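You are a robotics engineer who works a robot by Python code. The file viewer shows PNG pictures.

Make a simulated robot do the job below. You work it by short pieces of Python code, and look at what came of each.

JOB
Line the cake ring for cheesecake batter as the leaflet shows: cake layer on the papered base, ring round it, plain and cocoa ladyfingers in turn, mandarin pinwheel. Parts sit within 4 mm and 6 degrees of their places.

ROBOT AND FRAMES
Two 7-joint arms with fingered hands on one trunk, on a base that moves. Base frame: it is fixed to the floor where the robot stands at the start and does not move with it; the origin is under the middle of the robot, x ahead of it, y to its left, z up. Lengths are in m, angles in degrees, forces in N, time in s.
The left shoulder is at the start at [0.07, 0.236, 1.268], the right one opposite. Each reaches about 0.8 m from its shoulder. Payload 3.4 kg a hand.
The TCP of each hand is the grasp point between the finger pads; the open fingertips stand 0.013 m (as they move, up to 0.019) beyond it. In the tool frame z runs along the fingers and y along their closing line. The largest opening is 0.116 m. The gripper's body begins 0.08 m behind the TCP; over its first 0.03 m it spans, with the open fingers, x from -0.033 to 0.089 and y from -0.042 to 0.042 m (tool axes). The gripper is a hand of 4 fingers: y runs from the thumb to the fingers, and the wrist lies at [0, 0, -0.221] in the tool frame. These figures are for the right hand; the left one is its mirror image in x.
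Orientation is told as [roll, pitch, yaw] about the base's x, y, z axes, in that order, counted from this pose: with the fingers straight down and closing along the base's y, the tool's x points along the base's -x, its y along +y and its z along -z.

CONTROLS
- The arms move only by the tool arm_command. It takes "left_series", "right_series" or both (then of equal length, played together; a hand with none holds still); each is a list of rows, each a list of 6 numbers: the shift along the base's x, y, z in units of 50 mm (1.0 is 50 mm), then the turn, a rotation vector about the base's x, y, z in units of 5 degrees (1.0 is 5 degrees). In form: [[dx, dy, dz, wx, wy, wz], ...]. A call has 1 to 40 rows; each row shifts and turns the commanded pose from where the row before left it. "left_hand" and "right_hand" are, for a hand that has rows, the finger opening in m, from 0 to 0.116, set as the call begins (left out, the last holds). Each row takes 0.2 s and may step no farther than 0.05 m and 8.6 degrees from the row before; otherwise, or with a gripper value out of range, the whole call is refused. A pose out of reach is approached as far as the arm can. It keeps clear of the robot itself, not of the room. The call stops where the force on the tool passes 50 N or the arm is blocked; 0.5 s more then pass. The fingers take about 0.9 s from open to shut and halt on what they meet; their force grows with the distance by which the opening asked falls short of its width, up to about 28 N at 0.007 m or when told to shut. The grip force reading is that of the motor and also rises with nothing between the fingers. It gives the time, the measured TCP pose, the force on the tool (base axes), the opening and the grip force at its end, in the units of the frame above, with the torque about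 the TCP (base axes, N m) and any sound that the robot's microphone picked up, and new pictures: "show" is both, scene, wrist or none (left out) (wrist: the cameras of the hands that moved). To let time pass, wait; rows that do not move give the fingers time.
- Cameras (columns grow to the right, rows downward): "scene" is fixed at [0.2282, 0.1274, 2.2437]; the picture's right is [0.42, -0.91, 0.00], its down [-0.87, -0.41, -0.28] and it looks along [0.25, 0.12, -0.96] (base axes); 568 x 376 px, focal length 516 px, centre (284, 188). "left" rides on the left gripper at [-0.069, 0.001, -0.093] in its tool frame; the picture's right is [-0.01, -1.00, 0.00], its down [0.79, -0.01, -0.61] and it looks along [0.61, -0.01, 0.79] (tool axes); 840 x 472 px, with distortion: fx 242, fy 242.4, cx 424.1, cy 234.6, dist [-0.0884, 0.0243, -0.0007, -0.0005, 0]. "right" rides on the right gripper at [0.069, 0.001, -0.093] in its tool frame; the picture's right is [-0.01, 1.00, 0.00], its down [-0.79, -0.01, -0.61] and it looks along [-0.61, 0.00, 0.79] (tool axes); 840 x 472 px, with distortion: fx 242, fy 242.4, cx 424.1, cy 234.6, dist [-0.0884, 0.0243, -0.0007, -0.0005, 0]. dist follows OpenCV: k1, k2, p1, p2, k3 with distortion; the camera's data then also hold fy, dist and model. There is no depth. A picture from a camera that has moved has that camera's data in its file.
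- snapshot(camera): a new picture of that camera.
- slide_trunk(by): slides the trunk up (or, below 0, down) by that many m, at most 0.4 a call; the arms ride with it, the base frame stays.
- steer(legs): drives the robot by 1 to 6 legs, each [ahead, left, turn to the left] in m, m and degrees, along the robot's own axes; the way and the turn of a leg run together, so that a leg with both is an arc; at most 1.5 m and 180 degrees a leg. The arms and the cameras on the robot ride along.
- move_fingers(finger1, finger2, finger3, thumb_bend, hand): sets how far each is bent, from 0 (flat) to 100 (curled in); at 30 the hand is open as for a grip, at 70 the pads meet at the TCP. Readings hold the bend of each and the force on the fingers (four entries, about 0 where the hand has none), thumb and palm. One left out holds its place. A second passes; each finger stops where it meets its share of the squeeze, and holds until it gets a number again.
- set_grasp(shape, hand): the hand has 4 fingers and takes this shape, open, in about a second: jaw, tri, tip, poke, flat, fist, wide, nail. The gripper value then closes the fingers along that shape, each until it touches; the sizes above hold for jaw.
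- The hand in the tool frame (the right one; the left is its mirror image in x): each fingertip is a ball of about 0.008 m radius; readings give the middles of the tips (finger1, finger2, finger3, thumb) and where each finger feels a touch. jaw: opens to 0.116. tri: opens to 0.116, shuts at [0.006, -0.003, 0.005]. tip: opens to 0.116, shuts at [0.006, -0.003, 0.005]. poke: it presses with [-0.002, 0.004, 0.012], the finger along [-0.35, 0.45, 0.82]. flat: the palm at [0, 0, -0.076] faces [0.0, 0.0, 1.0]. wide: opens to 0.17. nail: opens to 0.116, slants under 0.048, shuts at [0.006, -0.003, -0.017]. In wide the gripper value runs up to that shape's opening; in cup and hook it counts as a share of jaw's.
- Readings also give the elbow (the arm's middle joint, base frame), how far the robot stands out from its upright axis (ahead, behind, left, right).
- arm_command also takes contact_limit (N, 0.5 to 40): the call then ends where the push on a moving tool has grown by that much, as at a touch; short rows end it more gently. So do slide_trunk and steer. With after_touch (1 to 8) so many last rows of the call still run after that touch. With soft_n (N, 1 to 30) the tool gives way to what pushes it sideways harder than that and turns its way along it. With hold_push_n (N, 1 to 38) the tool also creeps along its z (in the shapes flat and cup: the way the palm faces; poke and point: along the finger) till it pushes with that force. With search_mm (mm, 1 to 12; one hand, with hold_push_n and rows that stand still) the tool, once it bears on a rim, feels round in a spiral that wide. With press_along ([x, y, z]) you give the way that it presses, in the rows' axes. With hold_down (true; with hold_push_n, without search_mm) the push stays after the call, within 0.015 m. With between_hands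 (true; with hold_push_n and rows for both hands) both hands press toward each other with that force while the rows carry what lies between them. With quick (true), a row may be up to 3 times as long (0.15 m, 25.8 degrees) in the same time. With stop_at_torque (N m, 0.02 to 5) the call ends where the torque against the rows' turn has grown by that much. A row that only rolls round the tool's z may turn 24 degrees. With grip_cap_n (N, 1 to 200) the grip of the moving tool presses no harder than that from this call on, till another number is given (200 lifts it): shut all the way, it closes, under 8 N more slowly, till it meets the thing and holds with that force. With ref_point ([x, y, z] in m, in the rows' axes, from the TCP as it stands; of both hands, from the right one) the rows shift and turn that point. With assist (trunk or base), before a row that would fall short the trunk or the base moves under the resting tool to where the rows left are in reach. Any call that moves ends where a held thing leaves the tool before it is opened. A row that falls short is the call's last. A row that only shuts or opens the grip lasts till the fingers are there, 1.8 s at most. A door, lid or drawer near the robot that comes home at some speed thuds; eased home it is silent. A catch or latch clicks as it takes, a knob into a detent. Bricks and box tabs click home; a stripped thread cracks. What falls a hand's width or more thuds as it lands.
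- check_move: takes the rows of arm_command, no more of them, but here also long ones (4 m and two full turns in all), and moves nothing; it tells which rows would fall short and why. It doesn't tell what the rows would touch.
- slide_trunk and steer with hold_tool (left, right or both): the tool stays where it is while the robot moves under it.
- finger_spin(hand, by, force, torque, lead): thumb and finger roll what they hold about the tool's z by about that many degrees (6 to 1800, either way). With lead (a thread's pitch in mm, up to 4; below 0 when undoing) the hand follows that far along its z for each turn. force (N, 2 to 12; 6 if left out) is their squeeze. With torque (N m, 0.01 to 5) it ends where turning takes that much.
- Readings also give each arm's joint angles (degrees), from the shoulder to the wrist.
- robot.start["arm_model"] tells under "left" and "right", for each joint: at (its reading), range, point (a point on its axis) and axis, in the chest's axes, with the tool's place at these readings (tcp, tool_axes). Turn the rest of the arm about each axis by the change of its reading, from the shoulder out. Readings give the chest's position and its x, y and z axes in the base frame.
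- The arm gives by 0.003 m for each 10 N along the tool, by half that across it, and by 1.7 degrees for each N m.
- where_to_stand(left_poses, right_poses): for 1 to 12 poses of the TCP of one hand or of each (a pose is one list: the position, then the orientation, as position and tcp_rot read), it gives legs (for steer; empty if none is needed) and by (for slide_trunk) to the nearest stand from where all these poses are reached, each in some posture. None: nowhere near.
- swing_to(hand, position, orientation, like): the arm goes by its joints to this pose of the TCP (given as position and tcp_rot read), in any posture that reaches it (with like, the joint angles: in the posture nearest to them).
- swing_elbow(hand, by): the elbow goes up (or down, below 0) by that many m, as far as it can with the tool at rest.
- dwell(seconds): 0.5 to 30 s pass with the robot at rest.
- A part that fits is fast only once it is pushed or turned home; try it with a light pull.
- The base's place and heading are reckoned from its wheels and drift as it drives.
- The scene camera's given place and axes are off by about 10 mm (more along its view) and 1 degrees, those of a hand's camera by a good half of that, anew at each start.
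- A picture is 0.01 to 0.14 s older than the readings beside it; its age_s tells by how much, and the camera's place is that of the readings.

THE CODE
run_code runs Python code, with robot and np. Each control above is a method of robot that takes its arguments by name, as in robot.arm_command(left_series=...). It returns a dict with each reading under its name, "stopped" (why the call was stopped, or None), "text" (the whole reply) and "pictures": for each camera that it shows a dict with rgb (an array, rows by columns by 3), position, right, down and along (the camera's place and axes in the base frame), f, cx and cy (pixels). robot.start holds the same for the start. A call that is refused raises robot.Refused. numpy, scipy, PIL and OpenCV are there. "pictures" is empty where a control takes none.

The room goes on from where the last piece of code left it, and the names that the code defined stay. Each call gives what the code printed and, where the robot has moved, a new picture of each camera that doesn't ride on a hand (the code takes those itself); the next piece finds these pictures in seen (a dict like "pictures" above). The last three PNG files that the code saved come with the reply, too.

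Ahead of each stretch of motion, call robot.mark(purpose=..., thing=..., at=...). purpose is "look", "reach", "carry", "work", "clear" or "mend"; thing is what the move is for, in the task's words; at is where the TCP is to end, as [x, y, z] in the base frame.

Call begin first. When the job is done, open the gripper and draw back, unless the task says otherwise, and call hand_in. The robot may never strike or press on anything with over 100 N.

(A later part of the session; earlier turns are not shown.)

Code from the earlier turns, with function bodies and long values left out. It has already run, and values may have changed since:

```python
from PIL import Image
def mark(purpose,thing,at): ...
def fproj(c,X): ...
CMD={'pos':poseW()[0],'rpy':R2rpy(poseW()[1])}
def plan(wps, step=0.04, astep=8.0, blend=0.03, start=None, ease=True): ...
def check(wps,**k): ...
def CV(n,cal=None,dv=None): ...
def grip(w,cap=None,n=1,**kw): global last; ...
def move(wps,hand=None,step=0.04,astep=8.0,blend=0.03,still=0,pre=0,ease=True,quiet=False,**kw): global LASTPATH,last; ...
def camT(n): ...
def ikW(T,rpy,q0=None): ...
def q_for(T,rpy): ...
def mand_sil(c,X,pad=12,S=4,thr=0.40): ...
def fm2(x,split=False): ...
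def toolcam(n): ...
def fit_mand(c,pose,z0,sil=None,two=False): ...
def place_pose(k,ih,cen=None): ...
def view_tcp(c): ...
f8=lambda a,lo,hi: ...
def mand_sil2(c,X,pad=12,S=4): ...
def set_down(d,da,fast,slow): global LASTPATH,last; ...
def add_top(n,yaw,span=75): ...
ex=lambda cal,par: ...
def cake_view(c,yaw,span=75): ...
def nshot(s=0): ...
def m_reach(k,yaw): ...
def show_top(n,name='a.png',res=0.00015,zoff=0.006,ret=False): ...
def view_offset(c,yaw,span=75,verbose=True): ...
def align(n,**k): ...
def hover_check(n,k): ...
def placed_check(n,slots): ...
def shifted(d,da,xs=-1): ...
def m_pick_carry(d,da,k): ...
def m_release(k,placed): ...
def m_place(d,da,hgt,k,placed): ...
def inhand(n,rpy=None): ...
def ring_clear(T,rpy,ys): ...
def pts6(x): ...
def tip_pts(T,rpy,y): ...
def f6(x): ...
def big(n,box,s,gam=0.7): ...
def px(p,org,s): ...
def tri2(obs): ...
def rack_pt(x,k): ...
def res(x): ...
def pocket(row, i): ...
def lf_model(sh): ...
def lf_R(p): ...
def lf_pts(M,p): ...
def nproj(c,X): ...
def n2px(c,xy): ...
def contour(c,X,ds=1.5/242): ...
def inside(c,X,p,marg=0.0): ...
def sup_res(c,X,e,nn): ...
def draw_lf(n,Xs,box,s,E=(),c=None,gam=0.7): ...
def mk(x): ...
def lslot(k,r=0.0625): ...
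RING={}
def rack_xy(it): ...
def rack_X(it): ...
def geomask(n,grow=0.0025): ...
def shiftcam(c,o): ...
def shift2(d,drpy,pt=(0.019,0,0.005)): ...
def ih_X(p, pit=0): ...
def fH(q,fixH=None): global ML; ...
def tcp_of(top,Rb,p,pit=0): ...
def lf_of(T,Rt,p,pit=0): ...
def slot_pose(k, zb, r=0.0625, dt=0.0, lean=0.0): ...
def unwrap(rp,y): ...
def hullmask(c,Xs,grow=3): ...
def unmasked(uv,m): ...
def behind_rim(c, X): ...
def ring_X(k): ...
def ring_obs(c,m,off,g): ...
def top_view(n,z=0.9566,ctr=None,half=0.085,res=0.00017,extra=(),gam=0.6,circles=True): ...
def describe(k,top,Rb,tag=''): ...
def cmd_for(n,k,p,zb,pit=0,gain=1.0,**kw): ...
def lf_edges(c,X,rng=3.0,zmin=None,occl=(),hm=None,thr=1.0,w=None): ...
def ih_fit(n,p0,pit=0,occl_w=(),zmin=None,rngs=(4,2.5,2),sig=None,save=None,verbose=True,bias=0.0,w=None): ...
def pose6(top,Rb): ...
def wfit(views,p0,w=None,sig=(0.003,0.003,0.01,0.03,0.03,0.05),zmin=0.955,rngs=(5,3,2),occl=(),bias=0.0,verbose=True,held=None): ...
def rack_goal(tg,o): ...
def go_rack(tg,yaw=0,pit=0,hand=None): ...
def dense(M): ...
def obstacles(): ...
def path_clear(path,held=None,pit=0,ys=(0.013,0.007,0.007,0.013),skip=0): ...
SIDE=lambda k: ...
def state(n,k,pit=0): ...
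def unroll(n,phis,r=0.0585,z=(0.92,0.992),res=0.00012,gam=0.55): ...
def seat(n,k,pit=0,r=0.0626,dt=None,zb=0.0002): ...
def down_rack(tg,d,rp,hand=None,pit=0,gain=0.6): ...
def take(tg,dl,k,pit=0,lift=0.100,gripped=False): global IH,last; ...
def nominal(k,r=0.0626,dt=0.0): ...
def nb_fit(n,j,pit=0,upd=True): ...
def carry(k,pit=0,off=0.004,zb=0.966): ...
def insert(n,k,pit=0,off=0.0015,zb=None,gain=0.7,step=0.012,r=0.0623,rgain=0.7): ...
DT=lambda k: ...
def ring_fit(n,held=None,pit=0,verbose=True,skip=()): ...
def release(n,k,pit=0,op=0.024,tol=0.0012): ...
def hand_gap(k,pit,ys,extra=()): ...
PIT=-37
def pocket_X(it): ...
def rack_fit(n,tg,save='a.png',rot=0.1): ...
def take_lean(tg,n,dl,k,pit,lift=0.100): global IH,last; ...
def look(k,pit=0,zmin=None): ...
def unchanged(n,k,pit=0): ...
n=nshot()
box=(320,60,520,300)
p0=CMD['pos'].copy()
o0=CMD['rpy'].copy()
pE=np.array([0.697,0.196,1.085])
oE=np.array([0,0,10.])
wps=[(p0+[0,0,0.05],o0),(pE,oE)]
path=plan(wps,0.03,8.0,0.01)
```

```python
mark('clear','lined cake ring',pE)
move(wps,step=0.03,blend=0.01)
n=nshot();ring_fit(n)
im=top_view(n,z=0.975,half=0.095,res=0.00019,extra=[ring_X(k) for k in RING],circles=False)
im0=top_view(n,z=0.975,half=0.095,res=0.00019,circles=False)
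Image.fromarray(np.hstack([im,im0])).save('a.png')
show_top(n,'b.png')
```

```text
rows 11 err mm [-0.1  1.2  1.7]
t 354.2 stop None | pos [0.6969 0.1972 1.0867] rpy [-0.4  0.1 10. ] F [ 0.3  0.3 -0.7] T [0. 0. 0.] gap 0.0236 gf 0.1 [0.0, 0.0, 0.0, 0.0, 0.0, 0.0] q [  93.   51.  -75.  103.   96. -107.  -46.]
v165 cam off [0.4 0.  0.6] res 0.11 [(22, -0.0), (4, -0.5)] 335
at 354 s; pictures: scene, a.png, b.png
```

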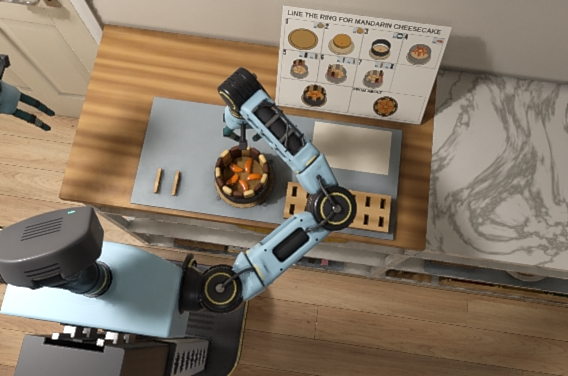

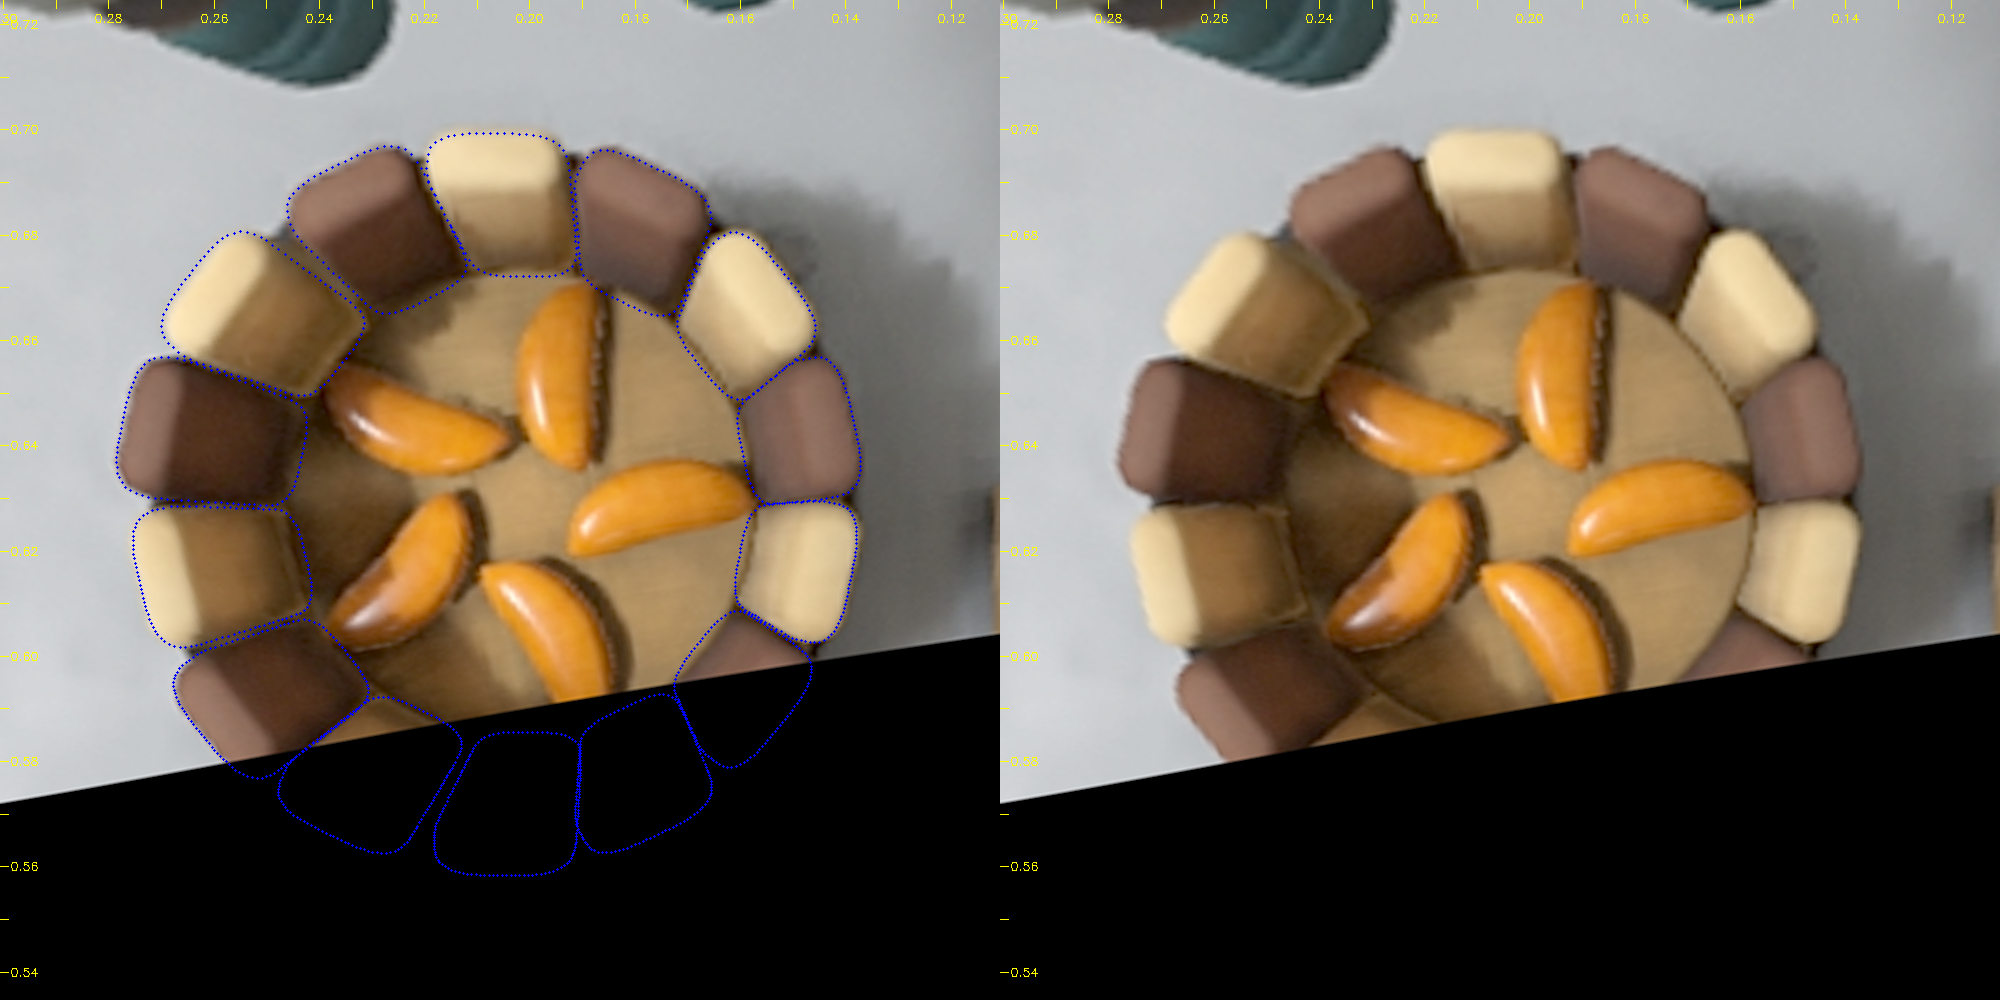

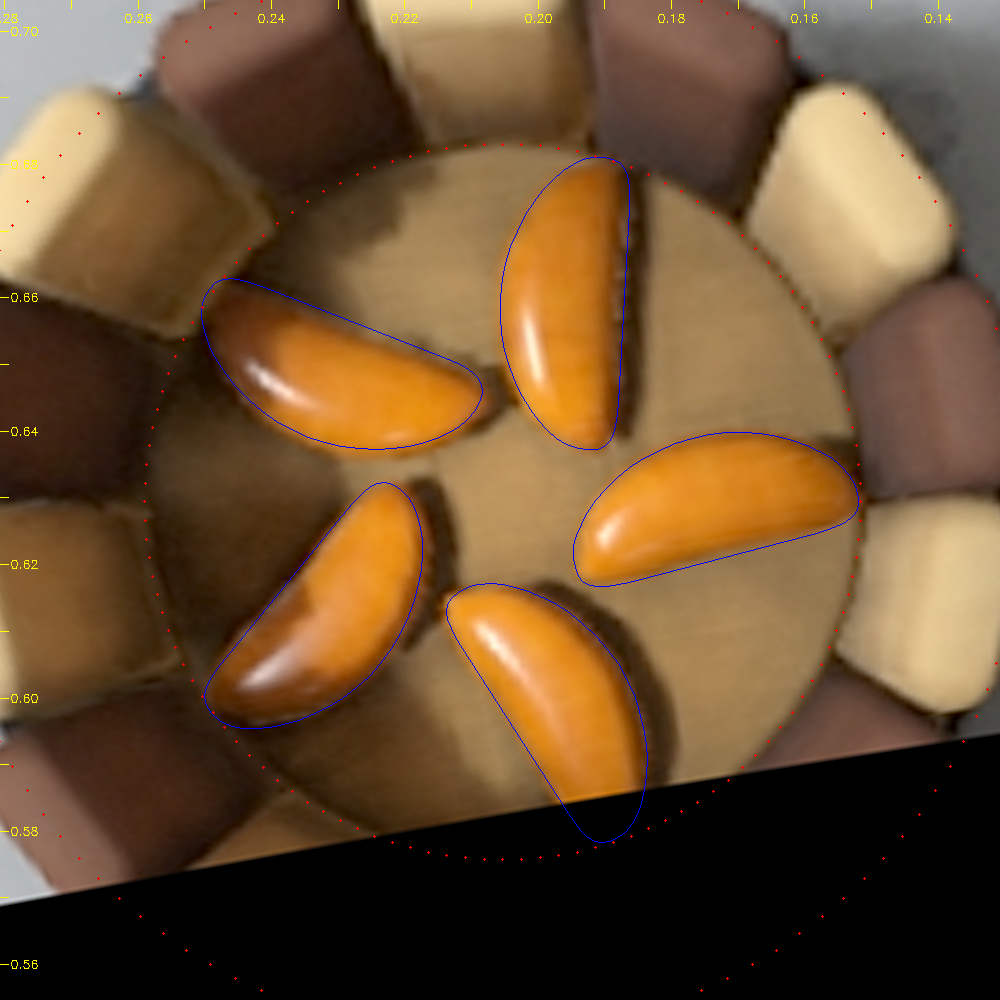

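```python
pF=np.array([0.585,0.02,1.13]);oF=np.array([0,0,25.])
wps=[(pF,oF)]
check(wps,step=0.04)
print(np.round(plan(wps,0.04,8.0,0.03),3))
```

```text
every row is in reach
right fingertips at the last pose, as now bent (base frame): [[0.526, 0.193, 1.127], [0.554, 0.219, 1.127], [0.581, 0.189, 1.127], [0.554, 0.163, 1.127]]
[[ 0.697  0.196  1.085  0.     0.    10.   ]
 [ 0.688  0.181  1.089  0.     0.    11.25 ]
 [ 0.669  0.152  1.096  0.     0.    13.75 ]
 [ 0.65   0.123  1.104  0.     0.    16.25 ]
 [ 0.632  0.093  1.111  0.     0.    18.75 ]
 [ 0.613  0.064  1.119  0.     0.    21.25 ]
 [ 0.594  0.035  1.126  0.     0.    23.75 ]
 [ 0.585  0.02   1.13   0.     0.    25.   ]]
at 354 s; pictures: scene
```

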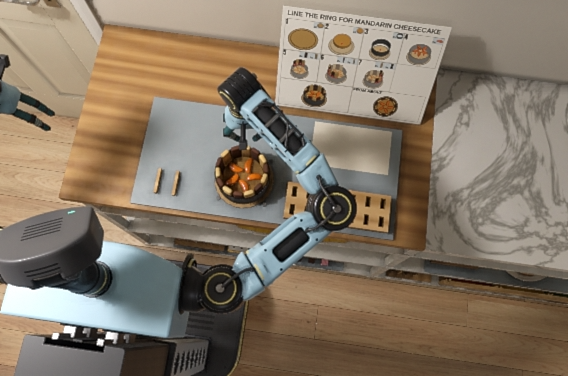

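```python
mark('clear','lined cake ring',pF)
move(wps,hand=0.116,step=0.04)
n=nshot()
try: ring_fit(n)
except Exception as e: print(e)
c=CV(n)
P=fproj(c,np.vstack([ring_X(k) for k in RING]));print(P.min(0),P.max(0))
x0,y0=np.floor(P.min(0)-25).astype(int);x1,y1=np.ceil(P.max(0)+25).astype(int)
box=(max(x0,0),max(y0,0),min(x1,840),min(y1,472))
Image.fromarray(np.hstack([draw_lf(n,[ring_X(k) for k in (3,4,5,6,7,8,9,10,11)],box,4,gam=0.6),np.array(big(n,box,4,0.6))])).save('a.png')
s=robot.snapshot(camera='scene');rgb=s['pictures']['scene']['rgb']
Image.fromarray(rgb).crop((120,0,460,260)).resize((1700,1300),Image.LANCZOS).save('b.png')
```

```text
rows 7 err mm [1.1 2.  1.7]
t 356.2 stop None | pos [0.5861 0.022  1.1317] rpy [-0.2 -0.3 25. ] F [-0.   0.2 -0.2] T [-0.03  0.01 -0.01] gap 0.1161 gf 0.1 [0.0, 0.0, 0.0, 0.0, 0.0, 0.0] q [  93.   89.  -64.  118.  104. -114.  -83.]
v166 cam off [-0.1 -0.4  0.3] res 0.03 [(2, 0.2), (7, -0.0)] 65
[473.4497 158.2057] [586.7452 266.2772]
at 356 s; pictures: scene, a.png, b.png
```

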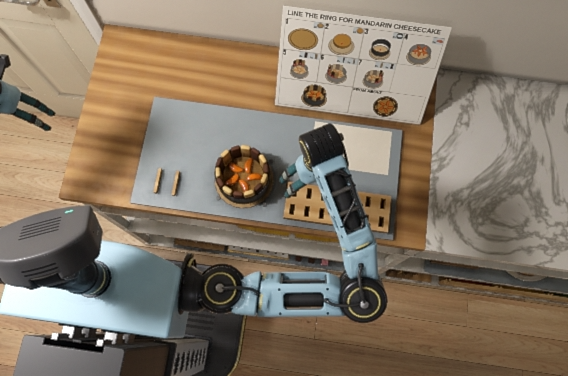

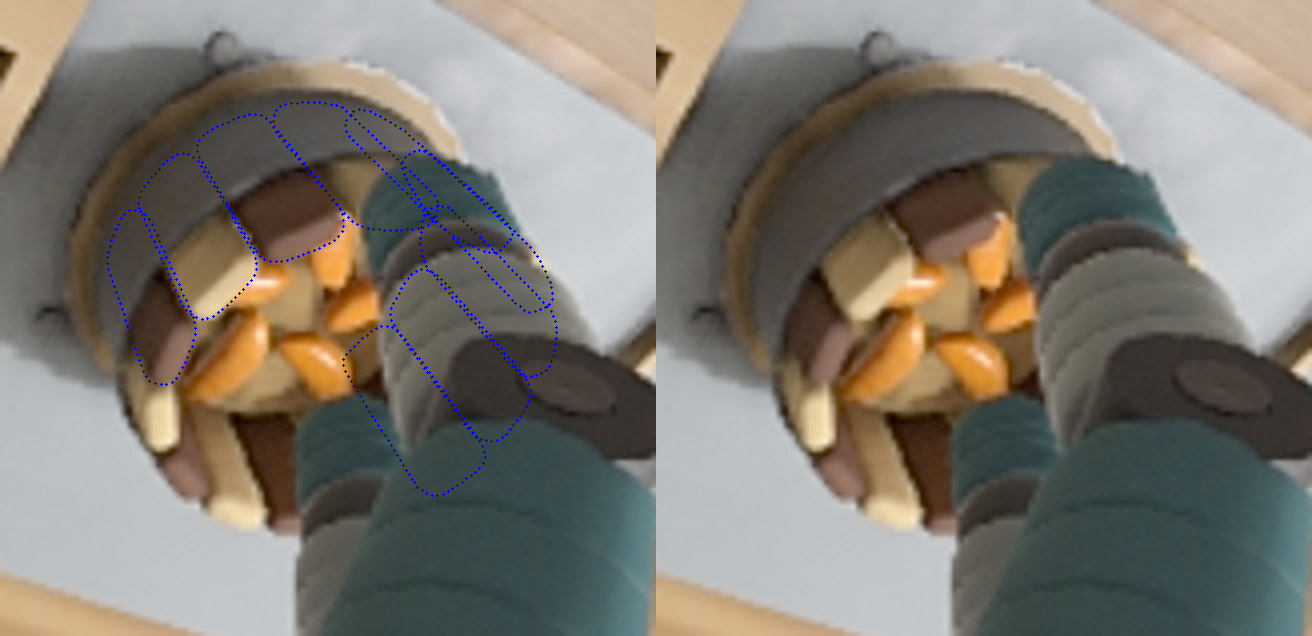

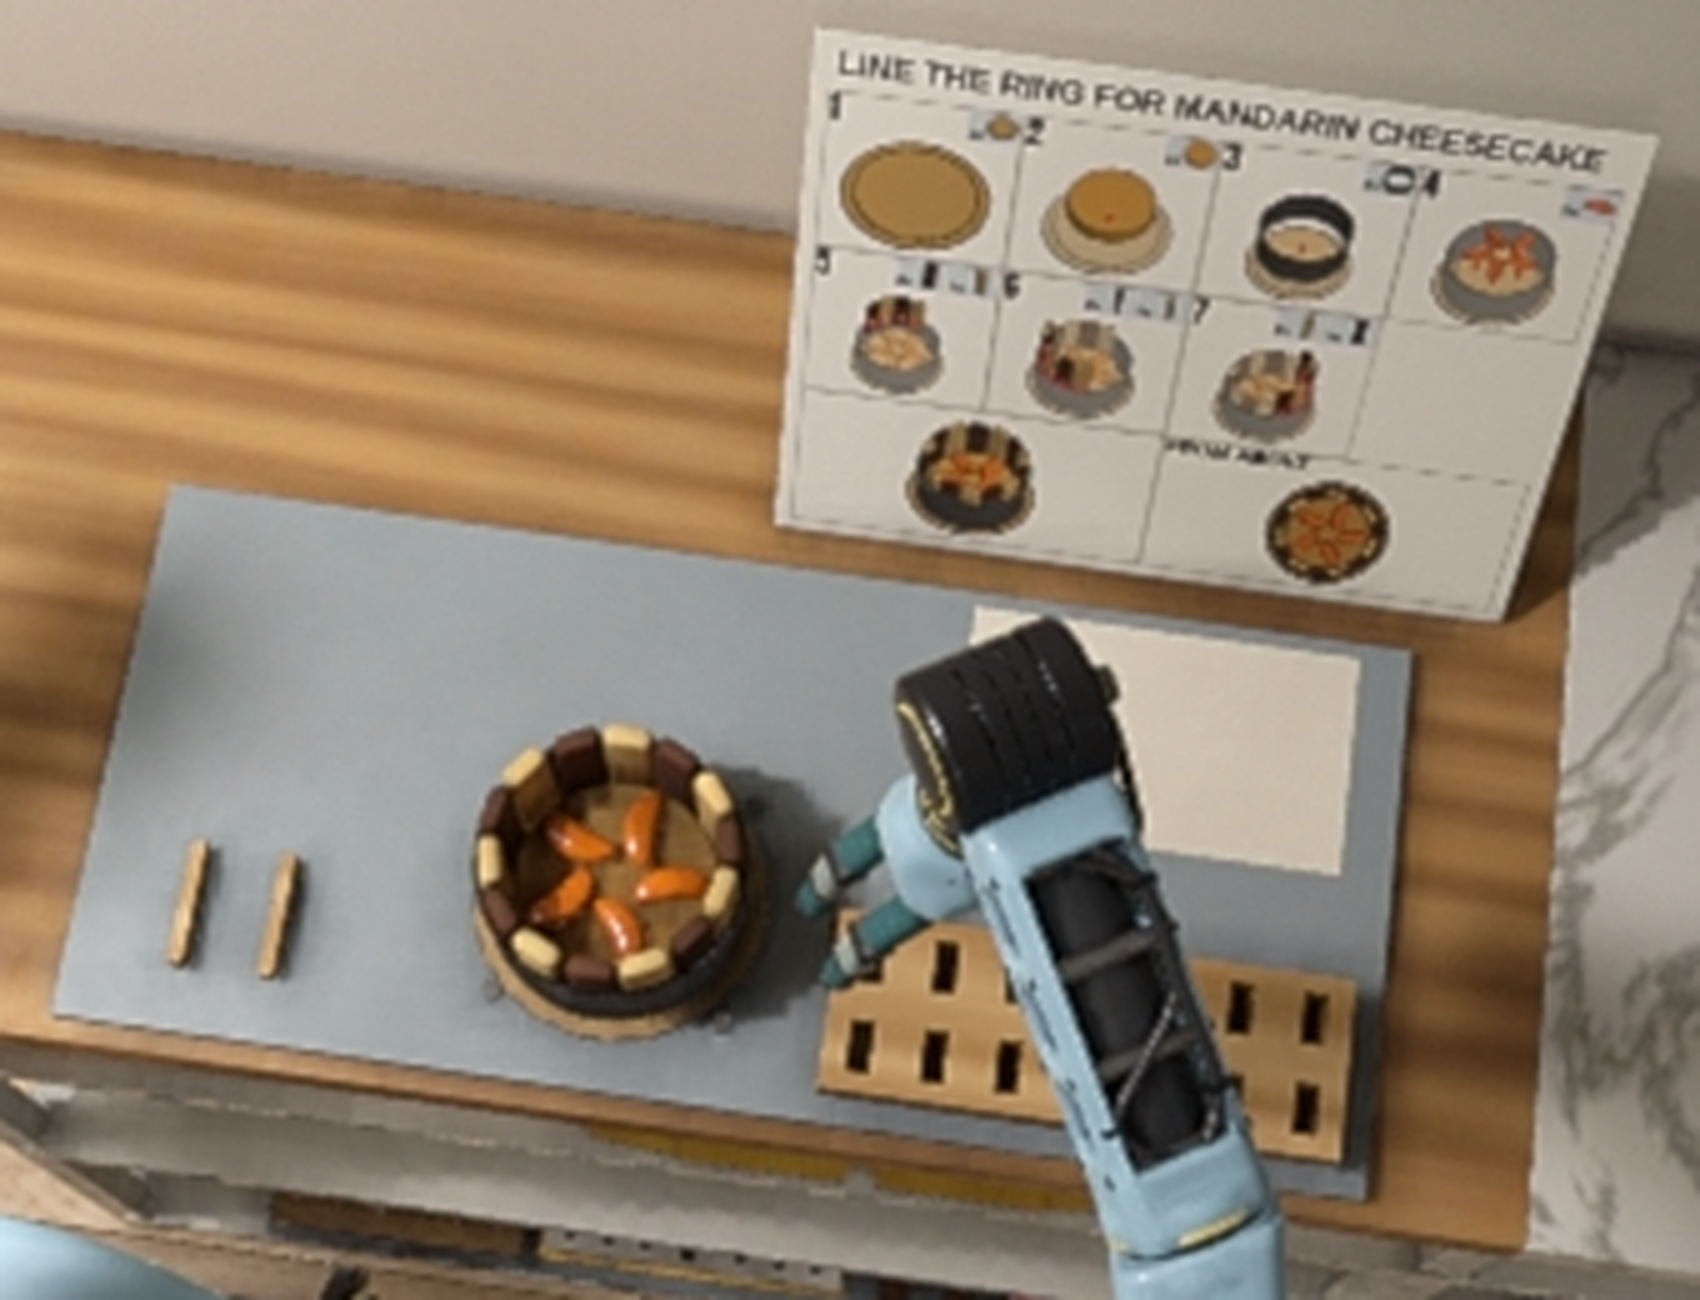

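Request:
hand_in()

```text
Handed in.
```

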